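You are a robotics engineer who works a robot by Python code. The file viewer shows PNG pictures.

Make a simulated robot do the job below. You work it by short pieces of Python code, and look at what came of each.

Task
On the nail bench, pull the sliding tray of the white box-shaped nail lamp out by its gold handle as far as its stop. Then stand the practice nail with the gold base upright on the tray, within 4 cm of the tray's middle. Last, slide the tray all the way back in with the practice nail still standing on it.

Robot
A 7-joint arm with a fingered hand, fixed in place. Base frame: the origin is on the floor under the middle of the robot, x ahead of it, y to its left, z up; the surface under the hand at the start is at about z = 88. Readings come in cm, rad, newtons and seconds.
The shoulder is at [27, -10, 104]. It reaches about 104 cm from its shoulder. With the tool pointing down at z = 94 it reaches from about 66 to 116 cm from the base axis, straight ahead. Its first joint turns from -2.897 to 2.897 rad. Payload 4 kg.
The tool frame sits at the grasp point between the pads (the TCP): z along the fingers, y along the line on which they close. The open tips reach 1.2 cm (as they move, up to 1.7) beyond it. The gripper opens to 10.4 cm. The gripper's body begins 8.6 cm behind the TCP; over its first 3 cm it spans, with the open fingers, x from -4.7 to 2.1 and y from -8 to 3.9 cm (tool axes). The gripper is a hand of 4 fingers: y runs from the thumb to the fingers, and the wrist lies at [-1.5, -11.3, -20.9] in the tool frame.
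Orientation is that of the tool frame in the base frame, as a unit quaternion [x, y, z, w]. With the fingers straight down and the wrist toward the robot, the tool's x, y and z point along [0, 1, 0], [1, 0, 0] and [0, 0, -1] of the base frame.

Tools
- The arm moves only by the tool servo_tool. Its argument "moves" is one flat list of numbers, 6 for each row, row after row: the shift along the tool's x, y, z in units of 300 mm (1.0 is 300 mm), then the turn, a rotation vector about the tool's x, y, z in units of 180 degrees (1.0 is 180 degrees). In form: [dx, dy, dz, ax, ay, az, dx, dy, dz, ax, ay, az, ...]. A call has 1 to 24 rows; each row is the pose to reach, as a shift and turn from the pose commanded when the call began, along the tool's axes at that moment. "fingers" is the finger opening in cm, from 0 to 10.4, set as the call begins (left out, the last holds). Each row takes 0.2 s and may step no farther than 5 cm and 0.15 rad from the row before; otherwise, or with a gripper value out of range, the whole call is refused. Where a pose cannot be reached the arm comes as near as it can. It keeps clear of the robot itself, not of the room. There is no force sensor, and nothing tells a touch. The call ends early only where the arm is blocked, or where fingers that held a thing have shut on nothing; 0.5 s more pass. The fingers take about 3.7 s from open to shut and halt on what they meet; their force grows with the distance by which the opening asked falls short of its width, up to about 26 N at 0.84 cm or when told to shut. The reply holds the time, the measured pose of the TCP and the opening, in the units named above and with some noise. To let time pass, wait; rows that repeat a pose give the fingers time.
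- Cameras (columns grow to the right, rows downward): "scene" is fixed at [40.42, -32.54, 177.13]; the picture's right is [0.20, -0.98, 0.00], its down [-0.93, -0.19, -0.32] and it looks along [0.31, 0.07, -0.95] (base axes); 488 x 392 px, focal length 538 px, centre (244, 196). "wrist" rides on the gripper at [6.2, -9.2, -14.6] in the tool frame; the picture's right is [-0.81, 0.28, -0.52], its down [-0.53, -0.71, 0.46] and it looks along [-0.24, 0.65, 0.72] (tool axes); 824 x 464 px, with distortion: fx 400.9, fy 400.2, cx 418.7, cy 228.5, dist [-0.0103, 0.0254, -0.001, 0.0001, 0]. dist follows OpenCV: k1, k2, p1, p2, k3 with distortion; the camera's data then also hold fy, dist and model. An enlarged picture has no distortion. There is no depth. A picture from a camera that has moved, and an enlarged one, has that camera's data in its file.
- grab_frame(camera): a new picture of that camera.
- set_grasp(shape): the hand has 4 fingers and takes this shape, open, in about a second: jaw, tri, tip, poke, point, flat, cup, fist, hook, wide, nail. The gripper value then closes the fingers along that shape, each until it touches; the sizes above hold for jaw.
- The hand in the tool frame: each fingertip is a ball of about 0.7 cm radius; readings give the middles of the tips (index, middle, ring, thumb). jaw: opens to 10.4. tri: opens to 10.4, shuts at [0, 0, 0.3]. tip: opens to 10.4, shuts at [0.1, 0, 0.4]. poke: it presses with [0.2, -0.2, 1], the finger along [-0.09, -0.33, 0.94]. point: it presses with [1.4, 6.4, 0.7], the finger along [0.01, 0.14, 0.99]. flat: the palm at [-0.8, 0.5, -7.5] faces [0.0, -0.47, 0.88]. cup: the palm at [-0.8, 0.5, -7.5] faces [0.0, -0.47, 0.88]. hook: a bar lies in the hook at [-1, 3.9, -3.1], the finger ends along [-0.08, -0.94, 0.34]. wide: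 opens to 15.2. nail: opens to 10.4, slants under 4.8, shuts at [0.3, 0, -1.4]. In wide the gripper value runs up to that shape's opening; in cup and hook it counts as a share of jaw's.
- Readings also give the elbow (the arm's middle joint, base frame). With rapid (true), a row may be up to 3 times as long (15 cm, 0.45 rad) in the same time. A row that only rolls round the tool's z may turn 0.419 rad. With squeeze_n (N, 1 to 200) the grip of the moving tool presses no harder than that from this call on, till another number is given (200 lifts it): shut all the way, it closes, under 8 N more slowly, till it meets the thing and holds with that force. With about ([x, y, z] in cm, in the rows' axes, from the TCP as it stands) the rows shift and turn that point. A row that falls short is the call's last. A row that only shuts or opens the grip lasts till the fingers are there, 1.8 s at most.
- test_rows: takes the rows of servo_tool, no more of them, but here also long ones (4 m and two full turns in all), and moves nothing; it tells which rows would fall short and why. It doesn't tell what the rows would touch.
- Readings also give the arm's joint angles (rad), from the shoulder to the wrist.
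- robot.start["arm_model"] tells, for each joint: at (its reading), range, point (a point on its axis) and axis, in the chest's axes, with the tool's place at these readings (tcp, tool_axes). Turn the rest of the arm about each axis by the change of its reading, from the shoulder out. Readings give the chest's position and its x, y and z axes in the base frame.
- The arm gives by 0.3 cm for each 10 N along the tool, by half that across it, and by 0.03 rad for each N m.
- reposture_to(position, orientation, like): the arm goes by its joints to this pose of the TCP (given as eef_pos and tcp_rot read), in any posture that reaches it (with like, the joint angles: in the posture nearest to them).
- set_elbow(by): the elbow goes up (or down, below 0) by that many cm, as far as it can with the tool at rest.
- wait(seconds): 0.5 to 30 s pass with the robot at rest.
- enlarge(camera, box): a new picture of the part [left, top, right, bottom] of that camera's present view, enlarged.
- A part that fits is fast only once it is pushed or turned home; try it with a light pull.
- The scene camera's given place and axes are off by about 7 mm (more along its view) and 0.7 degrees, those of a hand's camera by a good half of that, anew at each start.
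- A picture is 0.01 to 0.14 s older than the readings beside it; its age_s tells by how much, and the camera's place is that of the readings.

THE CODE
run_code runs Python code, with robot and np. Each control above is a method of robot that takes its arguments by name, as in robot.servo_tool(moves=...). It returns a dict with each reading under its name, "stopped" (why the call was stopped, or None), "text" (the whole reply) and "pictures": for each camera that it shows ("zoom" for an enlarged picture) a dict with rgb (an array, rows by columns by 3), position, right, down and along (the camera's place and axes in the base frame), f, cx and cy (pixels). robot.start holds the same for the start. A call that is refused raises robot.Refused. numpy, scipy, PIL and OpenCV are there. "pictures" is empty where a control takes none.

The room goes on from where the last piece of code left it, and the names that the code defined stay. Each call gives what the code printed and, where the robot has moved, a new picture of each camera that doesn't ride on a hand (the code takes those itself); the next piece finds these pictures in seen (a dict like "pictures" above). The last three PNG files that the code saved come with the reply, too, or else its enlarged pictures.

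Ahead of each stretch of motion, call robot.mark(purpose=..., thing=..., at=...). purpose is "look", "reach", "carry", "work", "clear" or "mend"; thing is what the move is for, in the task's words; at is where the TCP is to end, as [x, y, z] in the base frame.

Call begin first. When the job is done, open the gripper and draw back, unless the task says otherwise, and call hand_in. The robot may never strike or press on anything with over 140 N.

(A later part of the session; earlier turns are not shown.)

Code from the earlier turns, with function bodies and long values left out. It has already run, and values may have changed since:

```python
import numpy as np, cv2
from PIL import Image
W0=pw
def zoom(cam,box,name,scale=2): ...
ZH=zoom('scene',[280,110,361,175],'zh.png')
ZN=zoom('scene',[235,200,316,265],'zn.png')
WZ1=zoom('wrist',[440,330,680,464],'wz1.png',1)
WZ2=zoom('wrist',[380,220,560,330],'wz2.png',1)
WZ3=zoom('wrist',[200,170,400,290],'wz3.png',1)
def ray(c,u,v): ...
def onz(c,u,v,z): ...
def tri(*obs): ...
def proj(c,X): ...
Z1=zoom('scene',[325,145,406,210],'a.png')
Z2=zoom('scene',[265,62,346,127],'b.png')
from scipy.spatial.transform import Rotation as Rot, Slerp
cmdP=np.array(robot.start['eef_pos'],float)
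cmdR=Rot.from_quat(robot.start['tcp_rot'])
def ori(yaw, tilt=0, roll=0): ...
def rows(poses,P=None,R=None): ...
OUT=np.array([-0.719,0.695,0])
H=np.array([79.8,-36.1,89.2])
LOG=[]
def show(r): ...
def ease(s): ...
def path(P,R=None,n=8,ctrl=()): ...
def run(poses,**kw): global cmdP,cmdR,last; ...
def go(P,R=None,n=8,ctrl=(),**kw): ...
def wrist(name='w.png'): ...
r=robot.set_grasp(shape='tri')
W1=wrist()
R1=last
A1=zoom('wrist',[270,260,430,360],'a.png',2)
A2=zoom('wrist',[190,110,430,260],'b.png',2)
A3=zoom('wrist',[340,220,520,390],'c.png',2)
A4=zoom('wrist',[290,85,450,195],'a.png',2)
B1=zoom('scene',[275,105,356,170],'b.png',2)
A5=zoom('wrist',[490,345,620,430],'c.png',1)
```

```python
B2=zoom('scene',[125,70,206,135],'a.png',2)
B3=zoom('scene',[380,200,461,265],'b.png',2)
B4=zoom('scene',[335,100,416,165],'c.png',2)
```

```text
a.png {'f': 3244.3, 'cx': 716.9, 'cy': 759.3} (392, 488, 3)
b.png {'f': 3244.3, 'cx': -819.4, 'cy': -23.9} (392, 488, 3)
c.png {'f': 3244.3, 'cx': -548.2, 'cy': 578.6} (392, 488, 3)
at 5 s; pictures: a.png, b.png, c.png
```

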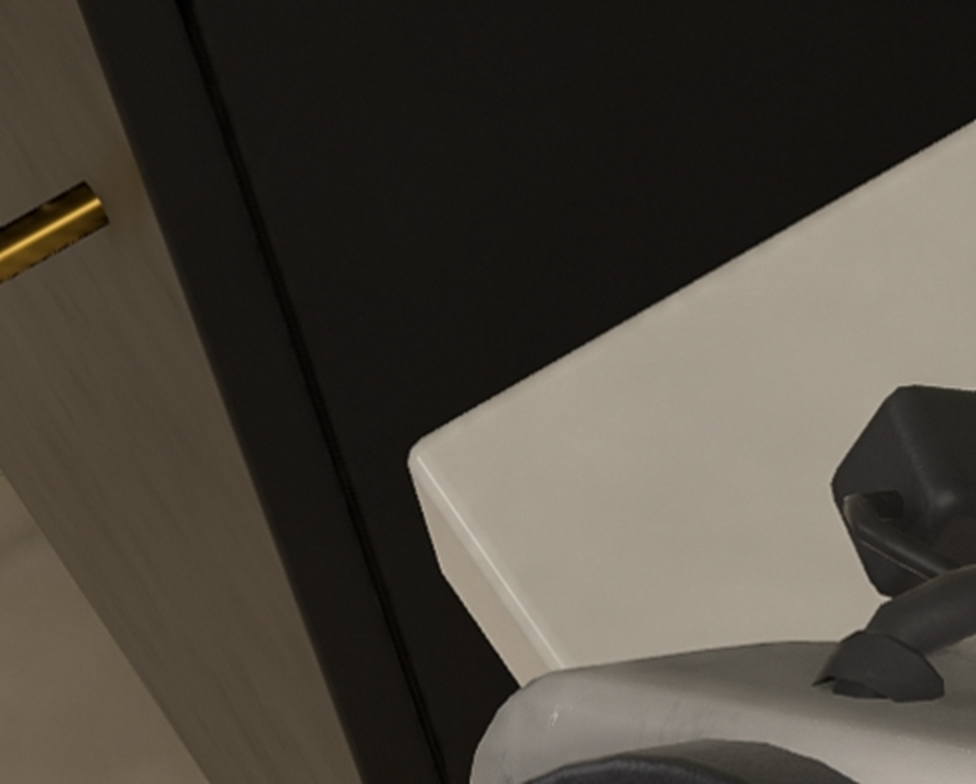

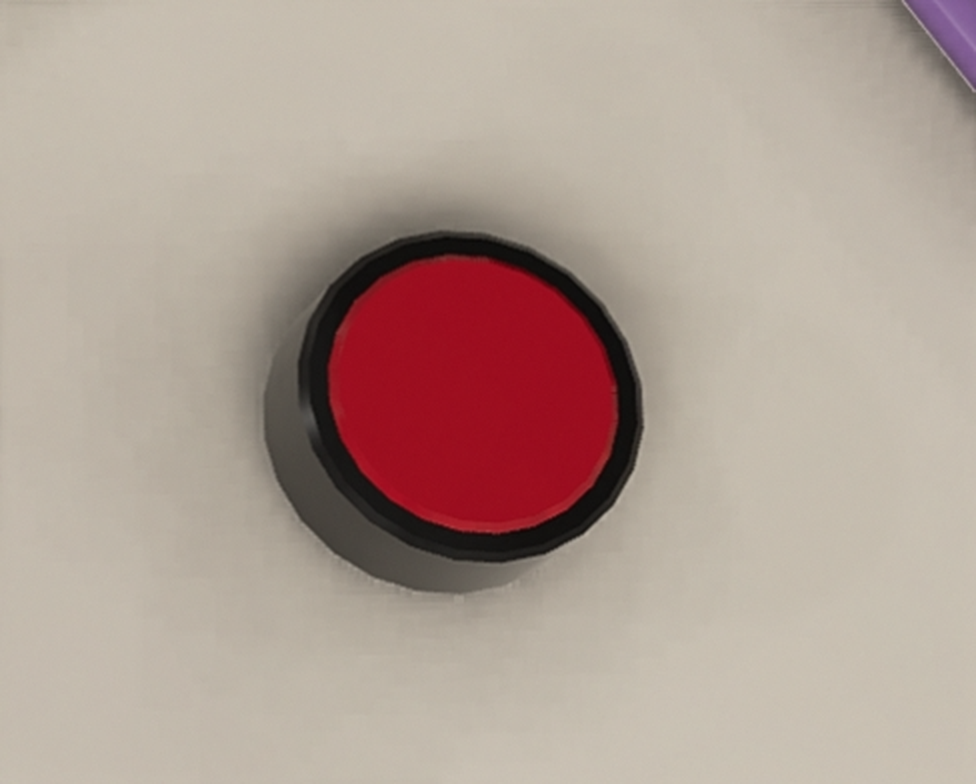

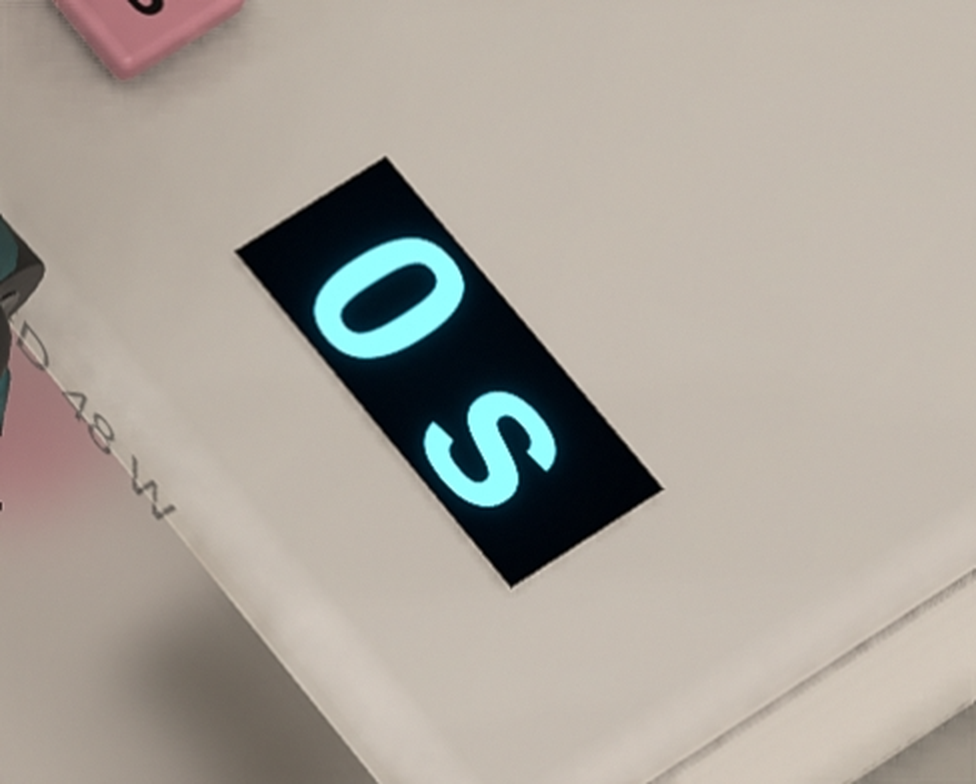

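```python
from scipy.optimize import least_squares
def h(c,u,v,view,s=1): return (c,u/2,v/2,view,s)
def f1(c,u,v,view,s=1): return (c,u,v,view,s)
OBS={
'o30':[h(Z2,753,146,'s'),h(A4,566,246,1)],
's30':[h(Z2,797,210,'s'),h(A4,685,344,1)],
'o60':[h(Z2,944,382,'s'),h(A4,1041,594,1)],
'T':[h(Z2,623,477,'s'),h(A2,1040,449,1)],
'lwti':[h(Z2,413,254,'s'),h(A2,556,222,1)],
'lwto':[h(Z2,350,182,'s'),h(A2,415,130,1)],
'trayL':[h(Z2,314,582,'s',2),h(A2,319,768,1,2),f1(WZ2,265,308,0,2)],
'footL':[h(Z2,309,465,'s',3),h(A2,209,630,1,3),f1(WZ2,258,249,0,3)],
'lwbi':[h(Z2,370,525,'s',3),h(A2,337,686,1,2),f1(WZ2,283,287,0,2)],
'red':[h(B3,474,393,'s',2),f1(A5,427,212,1,2)],
'tc':[h(B2,418,453,'s',2),f1(WZ3,182,161,0,2)],
'tcb':[h(B2,441,572,'s',2),f1(WZ3,153,219,0,2)],
'W':[h(B4,174,509,'s'),f1(WZ1,342,187,0)],
'd1':[h(B4,235,251,'s'),f1(WZ1,369,73,0)],
'd2':[h(B4,386,156,'s'),f1(WZ1,414,49,0)],
'd3':[h(B4,664,489,'s'),f1(WZ1,503,233,0)],
'd4':[h(B4,511,588,'s'),f1(WZ1,460,265,0)],
'rwti':[h(Z1,513,283,'s'),f1(WZ1,392,358,0)],
'rwto':[h(Z1,583,368,'s',2),f1(WZ1,415,408,0,2)],
'trayR':[h(Z1,303,493,'s',2),f1(WZ1,191,377,0,2)],
'footR':[h(Z1,462,573,'s',2),f1(WZ1,229,421,0,3)],
'rwbi':[h(Z1,401,481,'s',2),f1(WZ1,216,374,0,2)],
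}
SAMEZ=[('o30','o60'),('o30','s30'),('lwti','rwti'),('lwto','rwto'),('d1','d2'),('d1','d3'),('d1','d4'),('trayL','trayR'),('lwbi','rwbi')]
TIPS=[(A3,R1,0,737/2,229/2),(A3,R1,1,888/2,324/2)]
def axes(c): return np.c_[c['right'],c['down'],c['along']]
def corr(c,e,e2=None):
    M=axes(c); pos=c['position']+M@e[:3]; M=M@Rot.from_rotvec(e[3:]).as_matrix()
    if e2 is not None: pos=pos+e2[:3]; M=Rot.from_rotvec(e2[3:]).as_matrix()@M
    d=dict(c);d.update(position=pos,right=M[:,0],down=M[:,1],along=M[:,2]);return d
def BA(verbose=True):
    global ES,EW,EV,PT,COV
    names=list(OBS);views=sorted({o[3] for n in names for o in OBS[n] if o[3]!='s'})
    X0=np.array([tri(*[o[:3] for o in OBS[n]])[0] for n in names])
    k=12+6*len(views)
    def un(x): return x[:6],x[6:12],{v:x[12+6*i:18+6*i] for i,v in enumerate(views)},dict(zip(names,x[k:].reshape(-1,3)))
    def res(x):
        es,ew,ev,pt=un(x);r=[]
        r+=list(es/np.array([.5,.5,.8,.008,.008,.008]));r+=list(ew/np.array([.25,.25,.4,.004,.004,.004]))
        for v in views:r+=list(ev[v]/np.array([.06,.06,.06,.0015,.0015,.0015]))
        for n in names:
            for c,u,v,view,s in OBS[n]:
                cc=corr(c,es) if view=='s' else corr(c,ew,ev[view])
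                r+=list((proj(cc,pt[n])-[u,v])/s)
        for a,b in SAMEZ:r.append((pt[a][2]-pt[b][2])/0.04)
        for c,rr,i,u,v in TIPS:
            X=np.array(rr['eef_pos'])+Rot.from_quat(rr['tcp_rot']).apply(rr['fingertips'][i])
            r+=list((proj(corr(c,ew),X)-[u,v])/(c['f']*0.1/19))
        return np.array(r)
    s=least_squares(res,np.r_[np.zeros(k),X0.ravel()],x_scale='jac')
    ES,EW,EV,PT=un(s.x);sd=np.sqrt(np.diag(np.linalg.inv(s.jac.T@s.jac)))
    print('cost',s.cost,len(s.fun)-len(s.x),'max',np.abs(s.fun).max());print('ES',ES[:3],np.degrees(ES[3:]),'EW',EW[:3],np.degrees(EW[3:]))
    for v in views: print(v,EV[v][:3],np.degrees(EV[v][3:]))
    if verbose:
        for n,q in zip(names,sd[k:].reshape(-1,3)):print(n,PT[n],q)
BA()
def cs(c): return corr(c,ES)
def cw(c,v=None): return corr(c,EW,EV.get(v))
print('leg1',tri((cs(ZH),357/2,296/2),(cw(A1,1),386/2,197/2)))
print('leg2',tri((cs(ZH),598/2,607/2),(cw(A1,1),1030/2,585/2)))
def plane(c,a,b):
    o,d1=ray(c,*a);_,d2=ray(c,*b);n=np.cross(d1,d2);return o,n/np.linalg.norm(n)
def onplane(c,u,v,pl):
    o,d=ray(c,u,v);return o+d*((pl[0]-o)@pl[1])/(d@pl[1])
pl=plane(cw(A1,1),(405/2,556/2),(770/2,768/2))
print(onplane(cs(ZH),266/2,466/2,pl),onplane(cs(ZH),392/2,624/2,pl))
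```

```text
cost 10.185123295048184 41 max 1.4970427916887499
ES [ 0.15 -0.13  0.42] [ 0.69 -0.25  0.56] EW [-0.21  0.22 -0.33] [-0.09  0.16 -0.34]
0 [ 0.01 -0.01  0.02] [-0.05 -0.04  0.02]
1 [-0.01  0.01 -0.02] [ 0.02  0.04 -0.  ]
o30 [ 91.3  -36.04  98.87] [0.23 0.24 0.26]
s30 [ 90.42 -36.78  98.85] [0.23 0.25 0.26]
o60 [ 88.08 -39.16  98.89] [0.2  0.26 0.25]
T [ 86.52 -35.12  97.68] [0.2  0.23 0.26]
lwti [ 90.13 -31.7   96.53] [0.25 0.23 0.3 ]
lwto [ 91.14 -30.62  96.53] [0.26 0.22 0.3 ]
trayL [ 88.67 -31.07  89.34] [0.25 0.23 0.38]
footL [ 91.09 -30.65  88.53] [0.33 0.24 0.47]
lwbi [ 90.1  -31.73  88.8 ] [0.27 0.24 0.39]
red [ 70.01 -55.97  89.71] [0.14 0.34 0.29]
tc [85.59 -6.83 87.31] [0.54 0.25 0.91]
tcb [85.21 -6.8  84.16] [0.56 0.26 1.02]
W [ 80.18 -41.42  97.74] [0.19 0.26 0.31]
d1 [ 83.92 -41.66  98.2 ] [0.21 0.27 0.3 ]
d2 [ 85.72 -43.48  98.21] [0.22 0.28 0.31]
d3 [ 81.5 -47.7  98.2] [0.2  0.31 0.3 ]
d4 [ 79.69 -45.88  98.2 ] [0.18 0.29 0.3 ]
rwti [ 76.77 -45.02  96.54] [0.16 0.28 0.3 ]
rwto [ 75.76 -46.07  96.52] [0.16 0.29 0.3 ]
trayR [ 76.16 -43.58  89.34] [0.18 0.29 0.38]
footR [ 75.76 -46.11  88.44] [0.18 0.31 0.41]
rwbi [ 76.84 -45.01  88.81] [0.18 0.3  0.39]
leg1 (array([ 84.52, -35.16,  89.27]), [0.02, 0.02])
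leg2 (array([ 80.26, -39.41,  89.24]), [0.01, 0.01])
[ 81.41 -34.28  89.56] [ 79.39 -36.5   89.31]
at 5 s; pictures: none, as the robot has not moved
```

```python
IN=np.array([0.7071,-0.7071,0]);OUT=-IN;LAT=np.array([0.7071,0.7071,0]);UP=np.array([0,0,1.])
def L(X): return np.array([X@IN,X@LAT,X[2]])
for c,u,v in [(cs(ZH),266,466),(cs(ZH),392,624),(cw(A1,1),405,556),(cw(A1,1),770,768)]: print(L(onz(c,u/2,v/2,89.27)))
for n in PT: print(n,L(PT[n]))
Rt=Rot.from_quat(R1['tcp_rot']);Pt=np.array(R1['eef_pos'])
def tool_on_x(c,u,v,x):
    ex=Rt.apply([1,0,0]);return Rt.inv().apply(onplane(c,u,v,(Pt+x*ex,ex))-Pt)
print('mid PIP',tool_on_x(cs(B1),768/2,208/2,-2.0),'ring PIP',tool_on_x(cs(B1),724/2,447/2,-4.1),'mid MCP',tool_on_x(cs(B1),660/2,103/2,-2),'ring MCP',tool_on_x(cs(B1),733/2,275/2,-4.2))
print('idx DIP',tool_on_x(cw(W1,1),419,228,1.7),'PIP',tool_on_x(cw(W1,1),448,190,1.8),'MCP',tool_on_x(cw(W1,1),520,132,1.8))
```

```text
[81.9  33.42 89.27]
[81.96 30.34 89.27]
[81.99 33.46 89.27]
[81.97 30.32 89.27]
o30 [90.04 39.07 98.87]
s30 [89.94 37.93 98.85]
o60 [89.97 34.59 98.89]
T [86.01 36.35 97.68]
lwti [86.14 41.32 96.53]
lwto [86.1  42.79 96.53]
trayL [84.66 40.73 89.34]
footL [86.08 42.74 88.53]
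lwbi [86.15 41.27 88.8 ]
red [89.08  9.93 89.71]
tc [65.36 55.69 87.31]
tcb [65.06 55.45 84.16]
W [85.98 27.41 97.74]
d1 [88.79 29.88 98.2 ]
d2 [91.36 29.87 98.21]
d3 [91.36 23.89 98.2 ]
d4 [88.79 23.91 98.2 ]
rwti [86.12 22.45 96.54]
rwto [86.15 20.99 96.52]
trayR [84.67 23.03 89.34]
footR [86.17 20.97 88.44]
rwbi [86.16 22.51 88.81]
mid PIP [-2.    5.51 -3.75] ring PIP [-4.1   3.23 -3.65] mid MCP [-2.    3.83 -9.76] ring MCP [-4.2   3.17 -9.89]
idx DIP [ 1.7   2.7  -1.04] PIP [ 1.8   3.66 -3.14] MCP [ 1.8   3.1  -7.75]
at 5 s; pictures: none, as the robot has not moved
```

```python
def G(i,l,z): return i*IN+l*LAT+z*UP
BAR=G(81.96,31.88,89.27);print(BAR)
RH=ori(-45,12)
robot.mark(purpose='reach',thing='gold handle of the lamp tray',at=list(BAR+[0,0,0.5]))
go(BAR+2.0*OUT+4.0*UP,RH,n=7,fingers=2.1)
R2=last
W2=wrist()
C1=zoom('wrist',[310,230,500,370],'a.png',2)
```

```text
[ 80.5  -35.41  89.27]
stopped None t 6.5 pos [79.01, -34.07, 93.49] cmd [ 79.08 -34.    93.27] rot err deg [-0.    0.15  0.28] open 2.02
 tips [[0.71, 1.76, 0.33], [-0.86, 1.78, 0.36], [-2.55, -0.69, -5.53], [-0.02, -1.81, 0.27]] q [0.138, 0.386, -0.232, 2.224, -2.323, 0.358, 2.709] elbow [46.33, -13.91, 141.76]
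a.png {'f': 1310.9, 'cx': 456.9, 'cy': -5.0} (460, 824, 3)
at 7 s; pictures: scene, w.png, a.png
```

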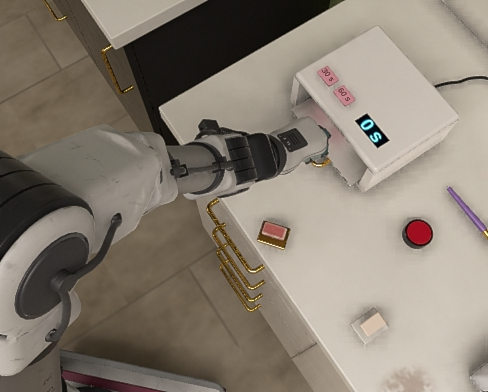

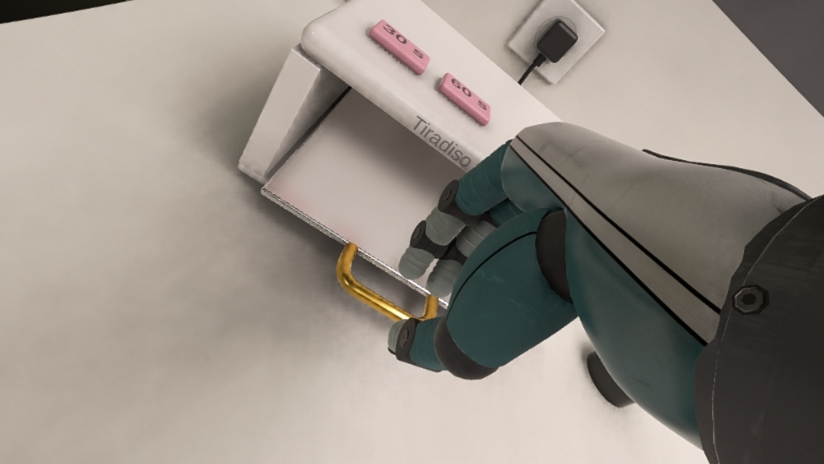

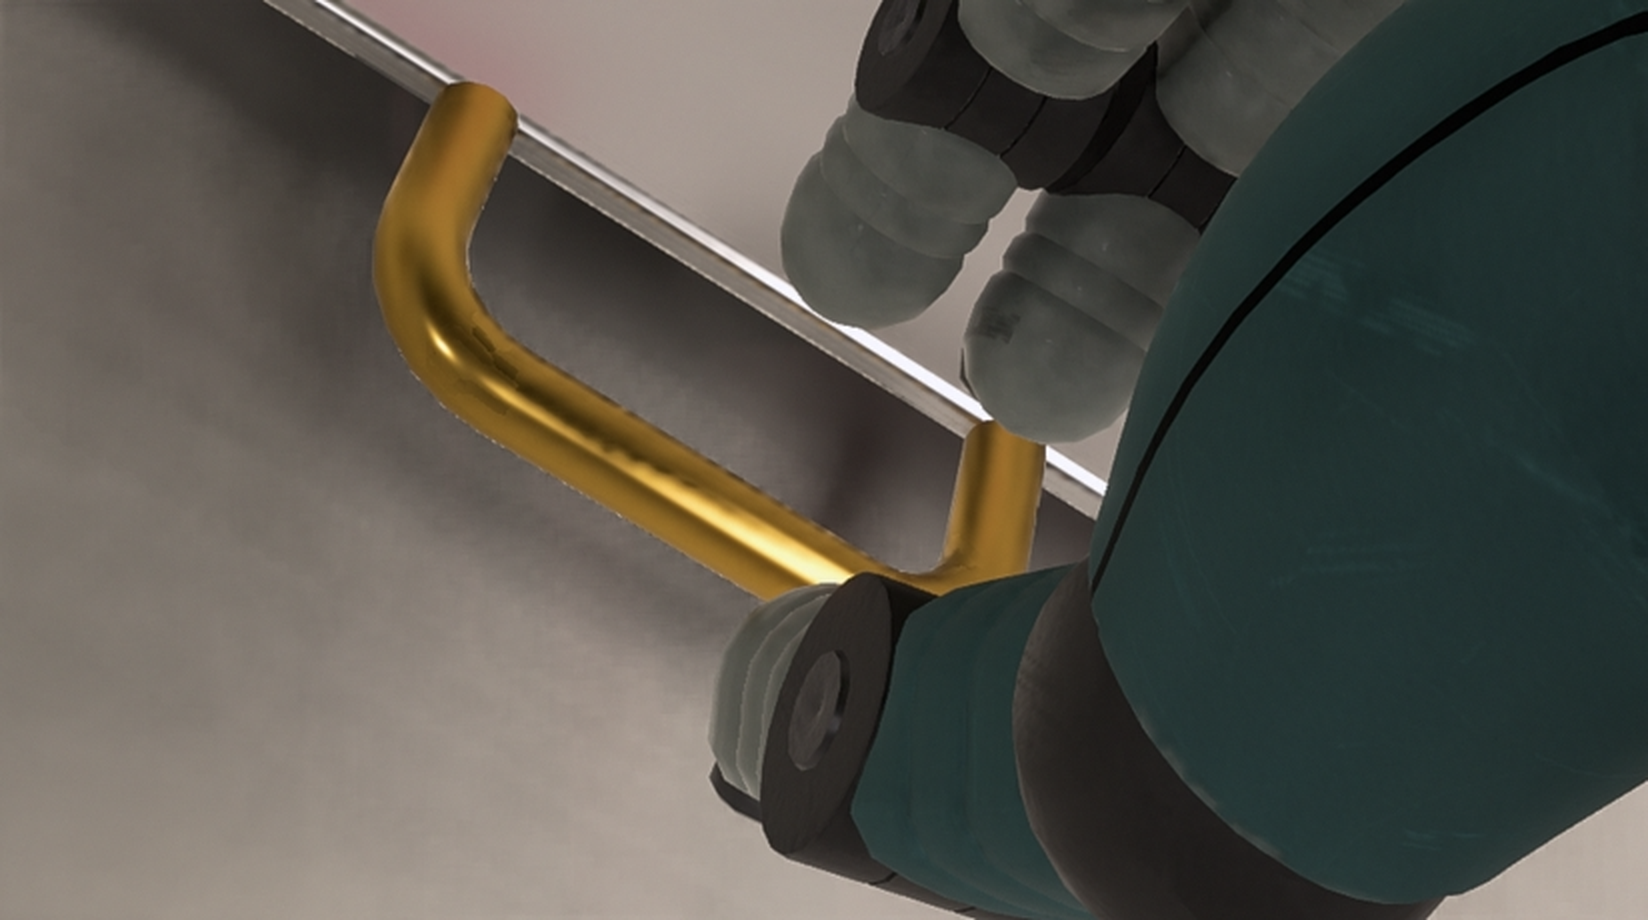

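```python
C2=zoom('wrist',[215,35,400,205],'a.png',2)
C3=zoom('wrist',[350,10,520,175],'b.png',2)
C4=zoom('scene',[275,105,356,170],'c.png',2)
for n in ('lwti','lwto','trayL','footL','lwbi'):print(n,proj(cw(C2),PT[n])*2)
for n in ('o30','s30','o60','T'):print(n,proj(cw(C3),PT[n])*2)
print(proj(cw(C1),[84.52,-35.16,89.27])*2,proj(cw(C1),[80.26,-39.41,89.24])*2)
for t in R2['fingertips']:
    X=np.array(R2['eef_pos'])+Rot.from_quat(R2['tcp_rot']).apply(t)
    print(L(X),proj(cw(C1),X)*2)
for i in range(3):
    r=robot.grab_frame(camera='wrist');print(r.get('eef_pos'),r['pictures']['wrist']['position'])
```

```text
a.png {'f': 1082.6, 'cx': 712.5, 'cy': 523.2} (460, 824, 3)
b.png {'f': 1116.6, 'cx': 366.5, 'cy': 609.0} (460, 824, 3)
c.png {'f': 3244.3, 'cx': -186.8, 'cy': 548.4} (392, 488, 3)
lwti [899.6 185.6]
lwto [749.64  78.25]
trayL [596.26 837.31]
footL [462.68 711.38]
lwbi [597.43 769.24]
o30 [644.32 162.13]
s30 [737.69 243.98]
o60 [1008.79  455.12]
T [733.22 588.84]
[486.41 108.85] [1015.77  443.81]
[81.75 32.5  93.53] [918.42 203.62]
[81.78 30.93 93.51] [1083.61  309.76]
[78.16 29.23 98.76] [1826.8   428.21]
[78.24 31.75 92.85] [864.18 669.47]
None [ 74.86 -21.09 105.69]
None [ 74.86 -21.09 105.69]
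None [ 74.86 -21.09 105.69]
at 7 s; pictures: a.png, b.png, c.png
```

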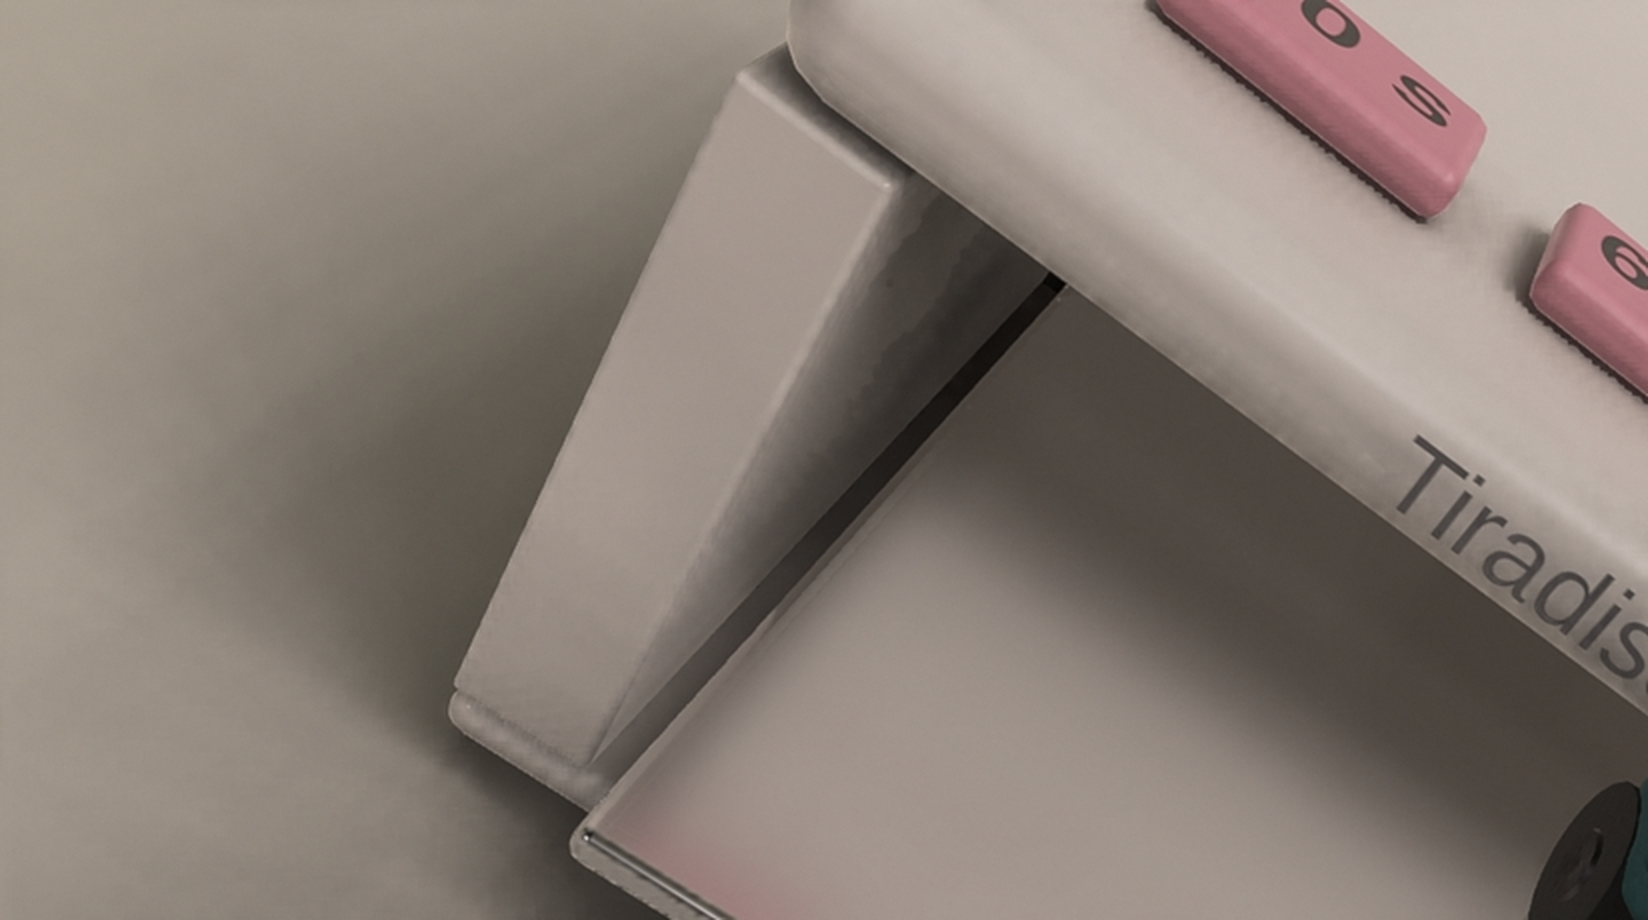

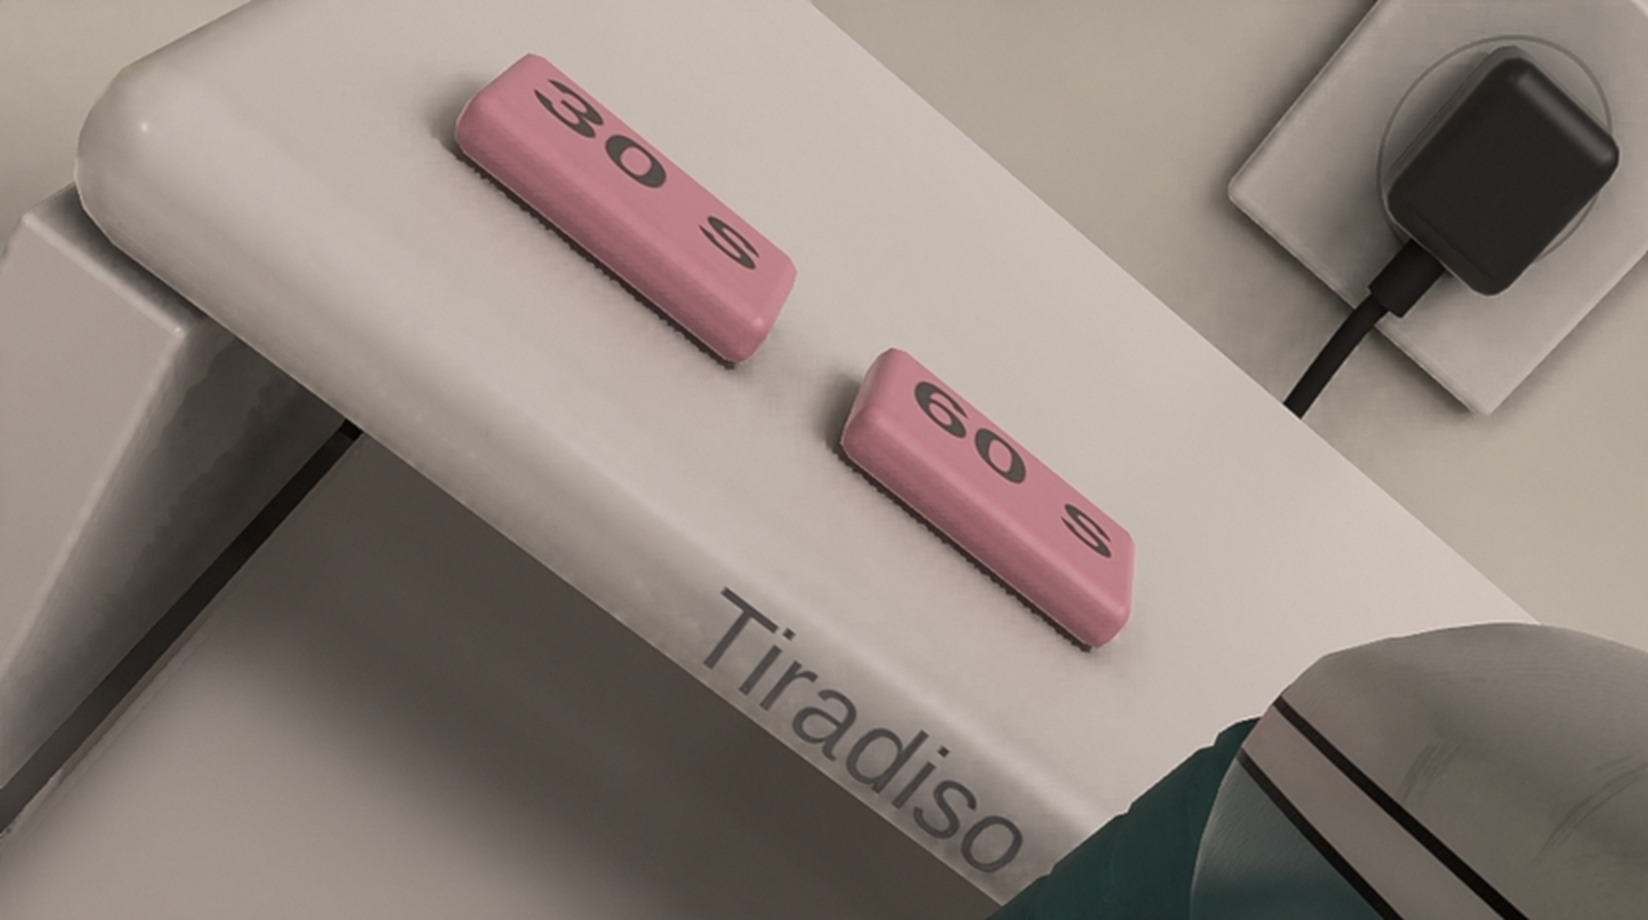

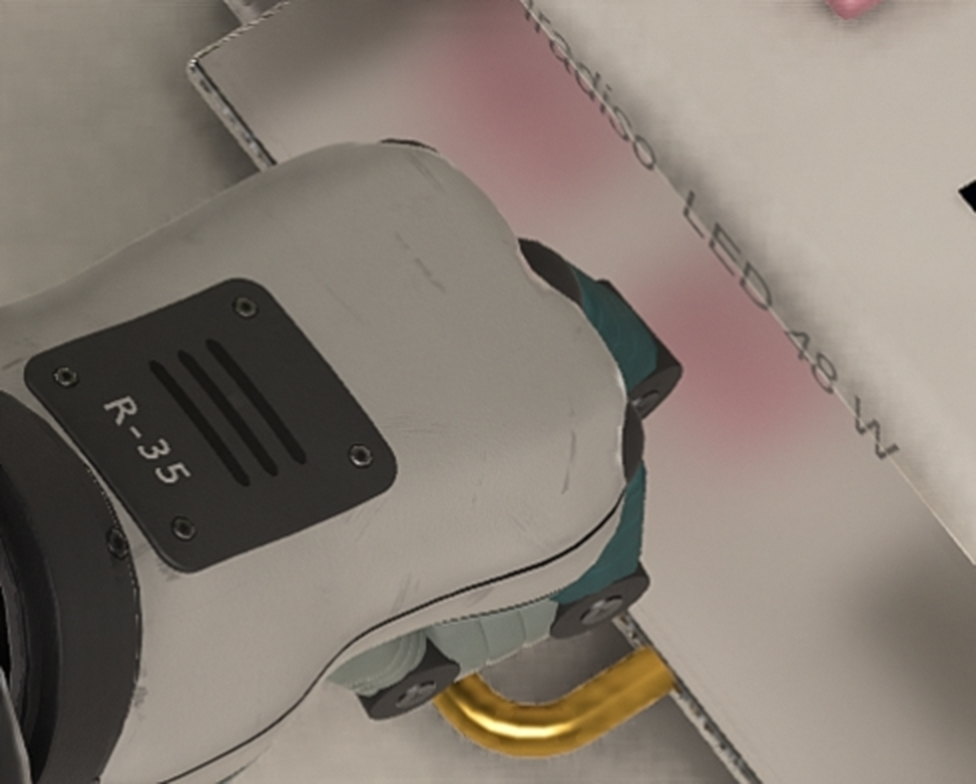

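```python
for rr,c in ((robot.start,W0),(R1,W1),(R2,W2)):
    Rq=Rot.from_quat(rr['tcp_rot']);print(Rq.inv().apply(c['position']-rr['eef_pos']), np.round(Rq.inv().as_matrix()@axes(c),4).T.tolist())
MC=Rot.from_matrix([Rot.from_quat(rr['tcp_rot']).inv().as_matrix()@axes(c) for rr,c in ((robot.start,W0),(R1,W1),(R2,W2))]).mean()
def fromcam(c,rr):
    Rq=Rot.from_matrix(axes(c))*MC.inv();return dict(eef_pos=c['position']-Rq.apply([6.2,-9.2,-14.6]),tcp_rot=Rq.as_quat(),fingertips=rr['fingertips'])
r1=fromcam(W1,R1);r2=fromcam(W2,R2);print(r1['eef_pos'],r2['eef_pos'])
TIPS=[(A3,r1,0,737/2,229/2),(A3,r1,1,888/2,324/2),(C1,r2,0,873/2,237/2),(C1,r2,1,1057/2,350/2)]
for n,o in dict(lwti=h(C2,888,186,2),lwto=h(C2,738,76,2),trayL=h(C2,585,839,2,2),footL=h(C2,450,712,2,3),lwbi=h(C2,589,767,2,2),o30=h(C3,636,161,2),s30=h(C3,730,243,2),o60=h(C3,1000,456,2),T=h(C3,724,589,2)).items():OBS[n].append(o)
OBS['leg1']=[h(ZH,357,296,'s',3),h(A1,386,197,1,3),h(C1,473,113,2,3)]
OBS['leg2']=[h(ZH,598,607,'s',3),h(A1,1030,585,1,3),h(C1,1005,448,2,3)]
BA(False)
for n in PT: print(n,L(PT[n]))
for c,u,v in [(cs(ZH),266,466),(cs(ZH),392,624),(cw(A1,1),405,556),(cw(A1,1),770,768),(cw(C1,2),515,396),(cw(C1,2),770,548)]: print(L(onz(c,u/2,v/2,PT['leg1'][2])))
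```

```text
[  5.98  -9.24 -14.43] [[-0.8099, 0.277, -0.5172], [-0.5344, -0.712, 0.4557], [-0.242, 0.6453, 0.7245]]
[  6.17  -8.94 -14.5 ] [[-0.8091, 0.2756, -0.5189], [-0.5351, -0.7106, 0.4567], [-0.2428, 0.6473, 0.7225]]
[  6.28  -9.31 -14.44] [[-0.8109, 0.273, -0.5177], [-0.532, -0.7123, 0.4577], [-0.2438, 0.6466, 0.7227]]
[ 77.63 -34.1  100.29] [ 79.01 -33.97  93.32]
cost 12.035180161965284 69 max 1.535289409399158
ES [ 0.16 -0.24  0.33] [ 0.7  -0.25  0.56] EW [-0.14  0.06 -0.34] [-0.1   0.16 -0.34]
0 [ 0.   -0.01  0.02] [-0.05 -0.03  0.  ]
1 [-0.01  0.05 -0.03] [0.05 0.03 0.01]
2 [ 0.   -0.03  0.01] [-0.03  0.01 -0.  ]
o30 [90.1  39.15 99.  ]
s30 [90.   38.   98.98]
o60 [90.04 34.67 99.01]
T [86.07 36.43 97.82]
lwti [86.21 41.4  96.65]
lwto [86.16 42.87 96.67]
trayL [84.74 40.81 89.45]
footL [86.16 42.83 88.62]
lwbi [86.2  41.35 88.96]
red [89.15 10.01 89.82]
tc [65.42 55.76 87.46]
tcb [65.13 55.52 84.31]
W [86.05 27.49 97.86]
d1 [88.86 29.96 98.33]
d2 [91.42 29.95 98.34]
d3 [91.42 23.97 98.32]
d4 [88.85 23.98 98.32]
rwti [86.19 22.52 96.66]
rwto [86.21 21.07 96.66]
trayR [84.74 23.11 89.46]
footR [86.24 21.05 88.57]
rwbi [86.21 22.58 88.96]
leg1 [84.7  34.98 89.35]
leg2 [84.68 28.96 89.35]
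[81.98 33.51 89.35]
[82.04 30.43 89.35]
[82.09 33.53 89.35]
[82.06 30.39 89.35]
[82.09 33.65 89.35]
[82.09 31.05 89.35]
at 7 s; pictures: none, as the robot has not moved
```

```python
robot.mark(purpose='reach',thing='gold handle of the lamp tray',at=list(G(81.87,32.02,89.68)))
go(G(81.87,32.02,89.68),RH,n=6,ctrl=[G(81.5,32.0,91.0)])
R3=last
W3=wrist()
D1=zoom('wrist',[310,230,500,370],'a.png',2)
print(L(fromcam(W3,R3)['eef_pos']))
```

```text
stopped None t 8.2 pos [80.42, -35.06, 89.74] cmd [ 80.53 -35.25  89.68] rot err deg [-0.    0.15  0.28] open 2.02
 tips [[0.71, 1.76, 0.33], [-0.86, 1.78, 0.36], [-2.55, -0.69, -5.53], [-0.02, -1.81, 0.27]] q [0.367, 0.48, 0.016, 2.185, -2.344, 0.463, 2.683] elbow [48.64, -18.06, 139.98]
a.png {'f': 1310.9, 'cx': 456.9, 'cy': -5.0} (460, 824, 3)
[81.79 31.99 89.65]
at 8 s; pictures: scene, w.png, a.png
```

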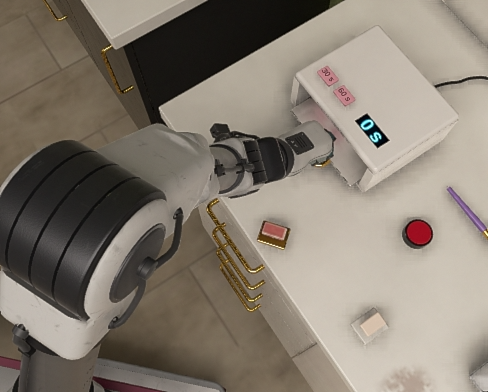

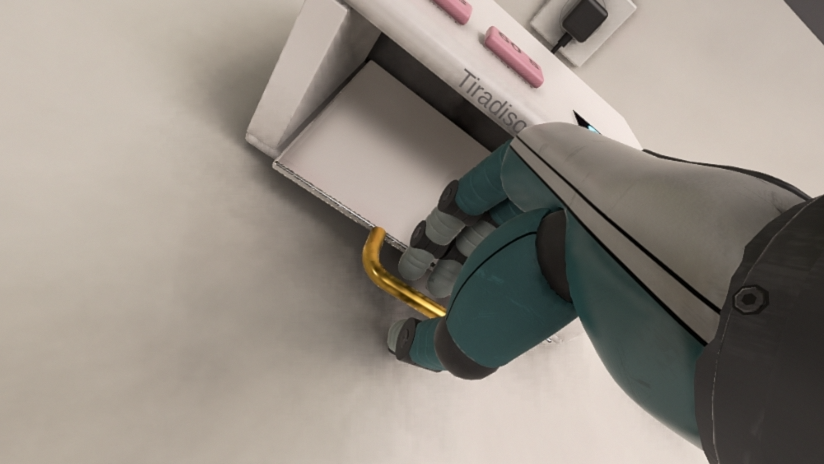

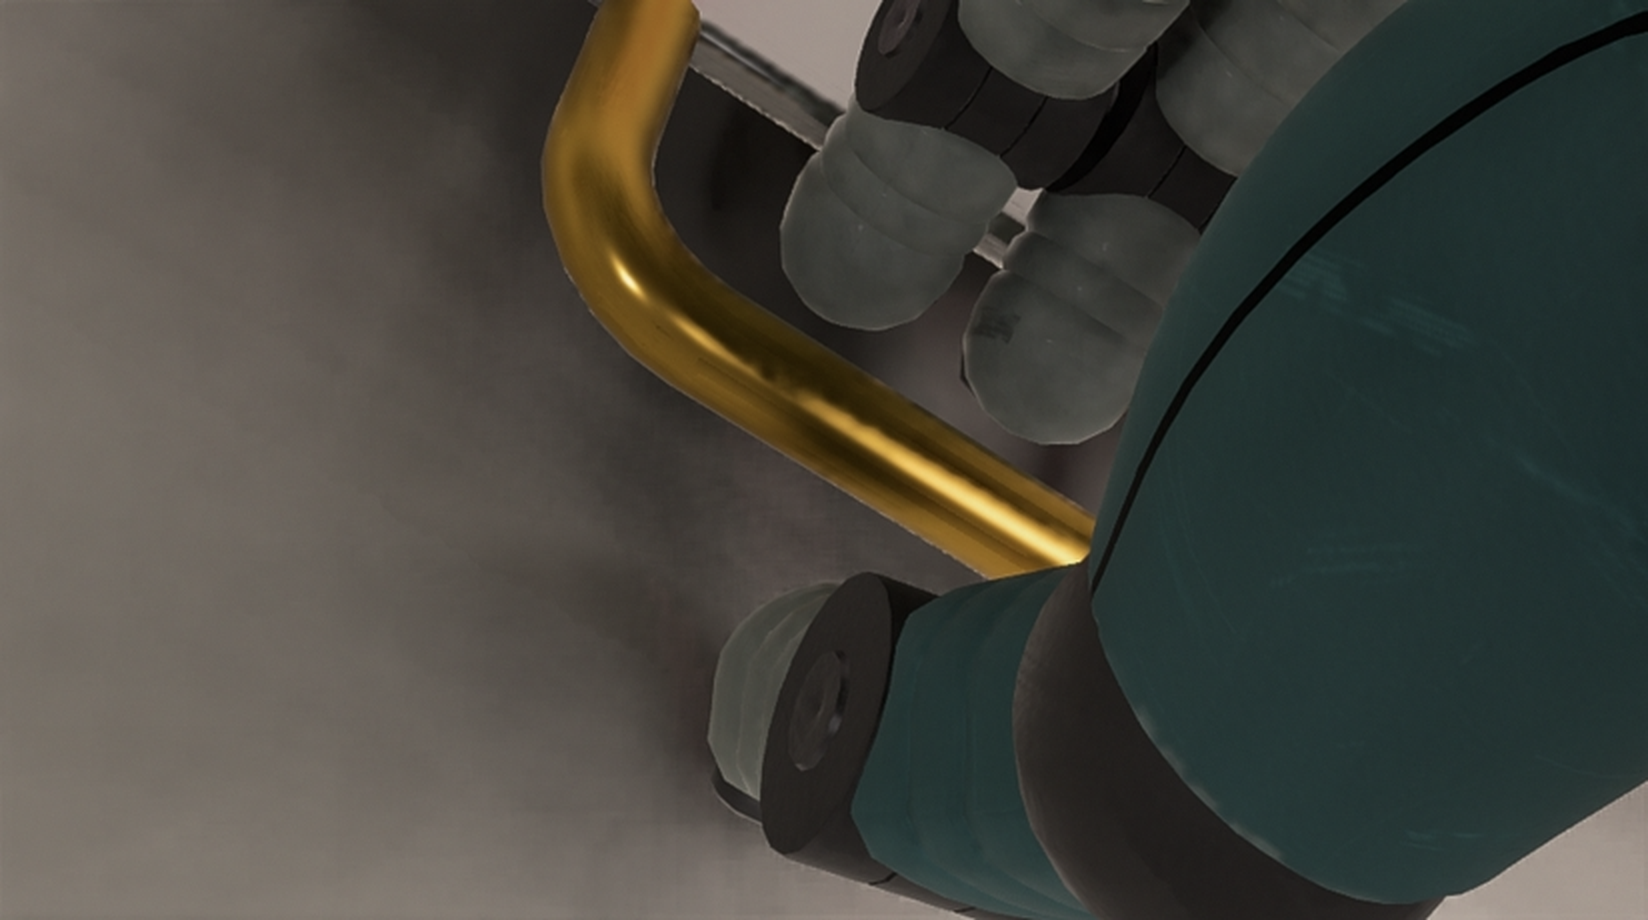

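```python
D2=zoom('wrist',[230,15,450,185],'b.png',2)
print('tray back-left',L(onz(cw(W3),372,60,89.45)),'front-left',L(onz(cw(W3),275,163,89.45)))
run([(cmdP,cmdR)],fingers=0,squeeze_n=10)
W4=wrist()
D3=zoom('wrist',[310,200,500,370],'a.png',1)
```

```text
b.png {'f': 1083.1, 'cx': 624.8, 'cy': 577.3} (460, 824, 3)
tray back-left [102.14  40.81  89.45] front-left [84.67 40.8  89.45]
stopped None t 9.7 pos [80.4, -35.09, 89.76] cmd [ 80.53 -35.25  89.68] rot err deg [-0.    0.15  0.28] open 0.32
 tips [[0.87, 0.87, 0.46], [-0.99, 0.83, 0.48], [-2.54, -0.64, -6.11], [0.0, -0.99, 0.31]] q [0.368, 0.48, 0.016, 2.185, -2.346, 0.463, 2.684] elbow [48.64, -18.06, 139.98]
a.png {'f': 1080.5, 'cx': 448.9, 'cy': 76.7} (460, 824, 3)
at 10 s; pictures: scene, b.png, w.png, a.png
```

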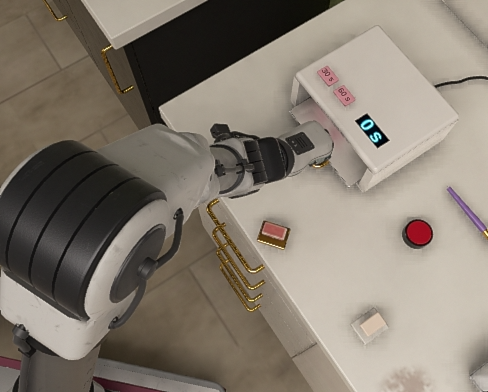

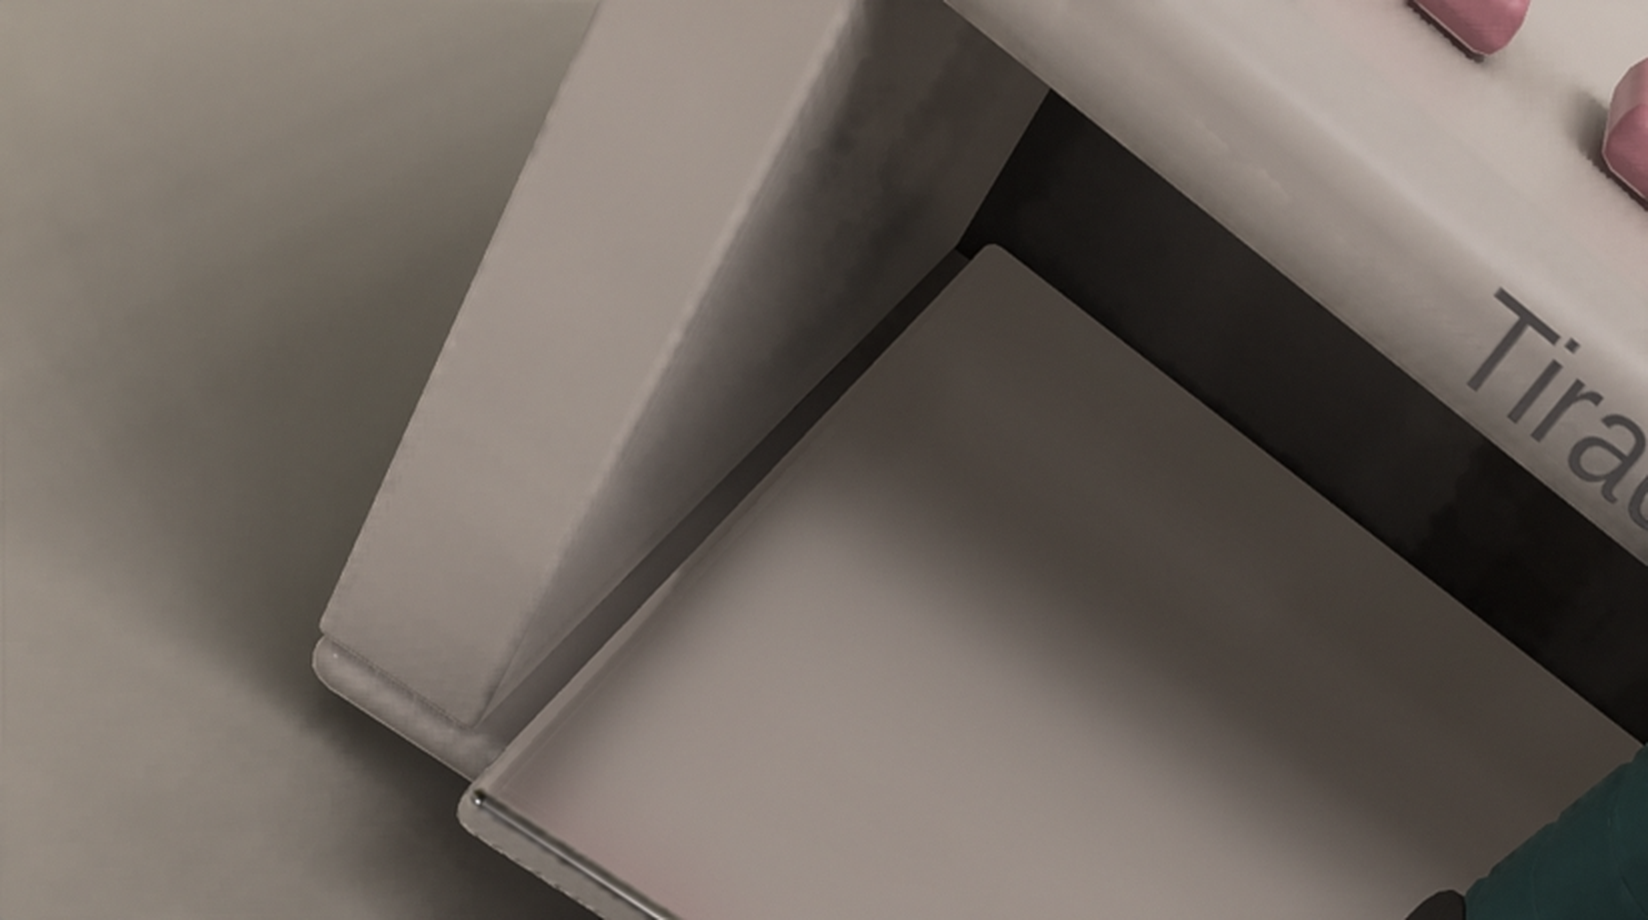

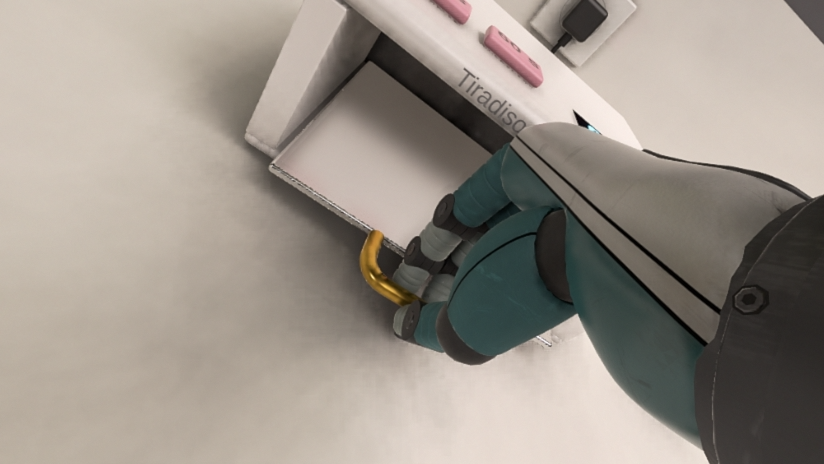

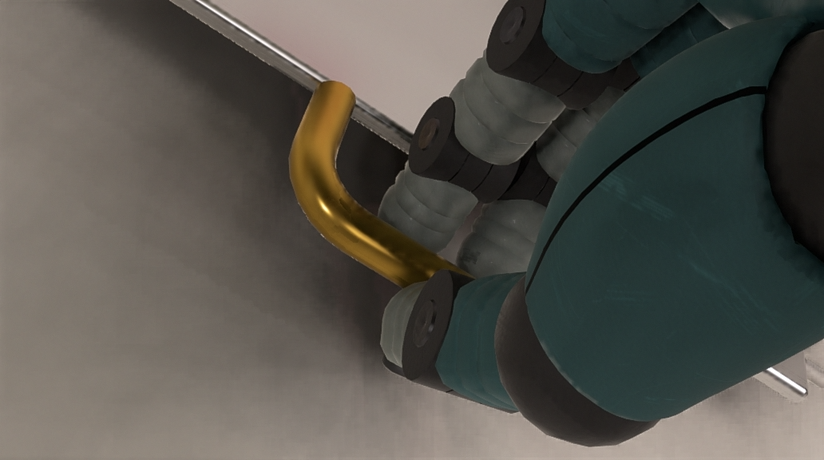

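```python
def gray(c): return cv2.cvtColor(c['rgb'],cv2.COLOR_RGB2GRAY).astype(np.float32)
def shift(c0,c1,box):
    t=gray(c0)[box[1]:box[3],box[0]:box[2]];m=cv2.matchTemplate(gray(c1),t,cv2.TM_CCOEFF_NORMED);_,v,_,l=cv2.minMaxLoc(m);return l[0]-box[0],l[1]-box[1],round(v,2)
def ez(cam,box): return robot.enlarge(camera=cam,box=box)['pictures']['zoom']
def check():
    a=ez('scene',[335,100,416,165]);b=ez('wrist',[310,200,500,370])
    s1=shift(B4,a,(110,70,340,300));s2=shift(D3,b,(280,55,380,150))
    print('lamp shift px (0.03cm)',s1,'handle in hand px (0.025cm)',s2,'leg1',L(onz(cw(b),335+s2[0],93+s2[1],89.35)),'tcp',L(fromcam(b,last)['eef_pos']),'cmd',L(cmdP))
    return s1,s2
check()
P_IN=cmdP.copy()
robot.mark(purpose='work',thing='sliding tray of the nail lamp, pulled out by its gold handle',at=list(P_IN+12*OUT))
go(P_IN+10*OUT,n=12)
check()
W5=wrist()
```

```text
lamp shift px (0.03cm) (0, 0, 1.0) handle in hand px (0.025cm) (0, 0, 1.0) leg1 [84.47 34.96 89.35] tcp [81.79 31.96 89.67] cmd [81.87 32.02 89.68]
stopped None t 12.4 pos [73.41, -28.05, 89.8] cmd [ 73.46 -28.18  89.68] rot err deg [-0.07  0.    0.29] open 0.34
 tips [[0.87, 0.87, 0.46], [-0.8, 0.75, 0.37], [-2.54, -0.53, -6.54], [0.0, -0.99, 0.31]] q [0.326, 0.363, 0.101, 2.438, -2.327, 0.613, 2.779] elbow [45.11, -15.49, 142.27]
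lamp shift px (0.03cm) (0, 0, 1.0) handle in hand px (0.025cm) (-1, 0, 0.77) leg1 [74.55 34.88 89.35] tcp [71.78 31.88 89.76] cmd [71.87 32.02 89.68]
at 12 s; pictures: scene, w.png
```

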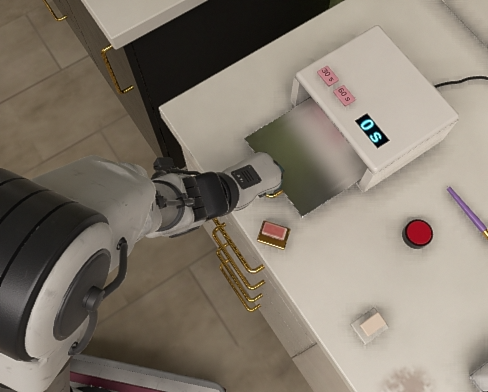

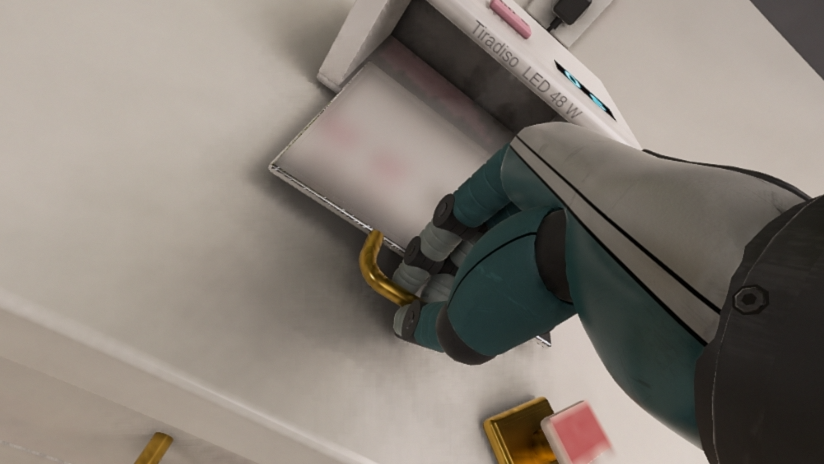

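```python
R5=last
E1=zoom('wrist',[470,375,630,464],'a.png',2)
E2=zoom('scene',[245,190,326,255],'b.png',2)
E3=zoom('wrist',[455,5,650,135],'c.png',2)
for n,(u,v) in dict(a=(262,497),b=(595,606),c=(672,347),d=(345,243)).items():
    X=onz(cs(ZN),u/2,v/2,88.9);print(n,X,L(X),proj(cw(E1),X)*2)
for n in ('T','W','d1','d2','d3','d4'):print(n,proj(cw(E3),PT[n])*2)
```

```text
a.png {'f': 2060.5, 'cx': -263.3, 'cy': -755.6} (460, 824, 3)
b.png {'f': 3244.3, 'cx': -6.0, 'cy': 36.3} (392, 488, 3)
c.png {'f': 1416.3, 'cx': -60.5, 'cy': 790.2} (460, 824, 3)
a [ 63.57 -29.57  88.9 ] [65.86 24.04 88.9 ] [ 723.03 1462.84]
b [ 62.95 -34.4   88.9 ] [68.83 20.19 88.9 ] [1277.52 1027.12]
c [ 66.83 -34.82  88.9 ] [71.88 22.64 88.9 ] [839.77 199.58]
d [ 67.44 -30.02  88.9 ] [68.91 26.46 88.9 ] [267.75 443.45]
T [279.27 101.57]
W [1033.86  749.87]
d1 [847.3 447.8]
d2 [823.86 376.72]
d3 [1221.37  732.41]
d4 [1271.95  824.54]
at 12 s; pictures: a.png, b.png, c.png
```

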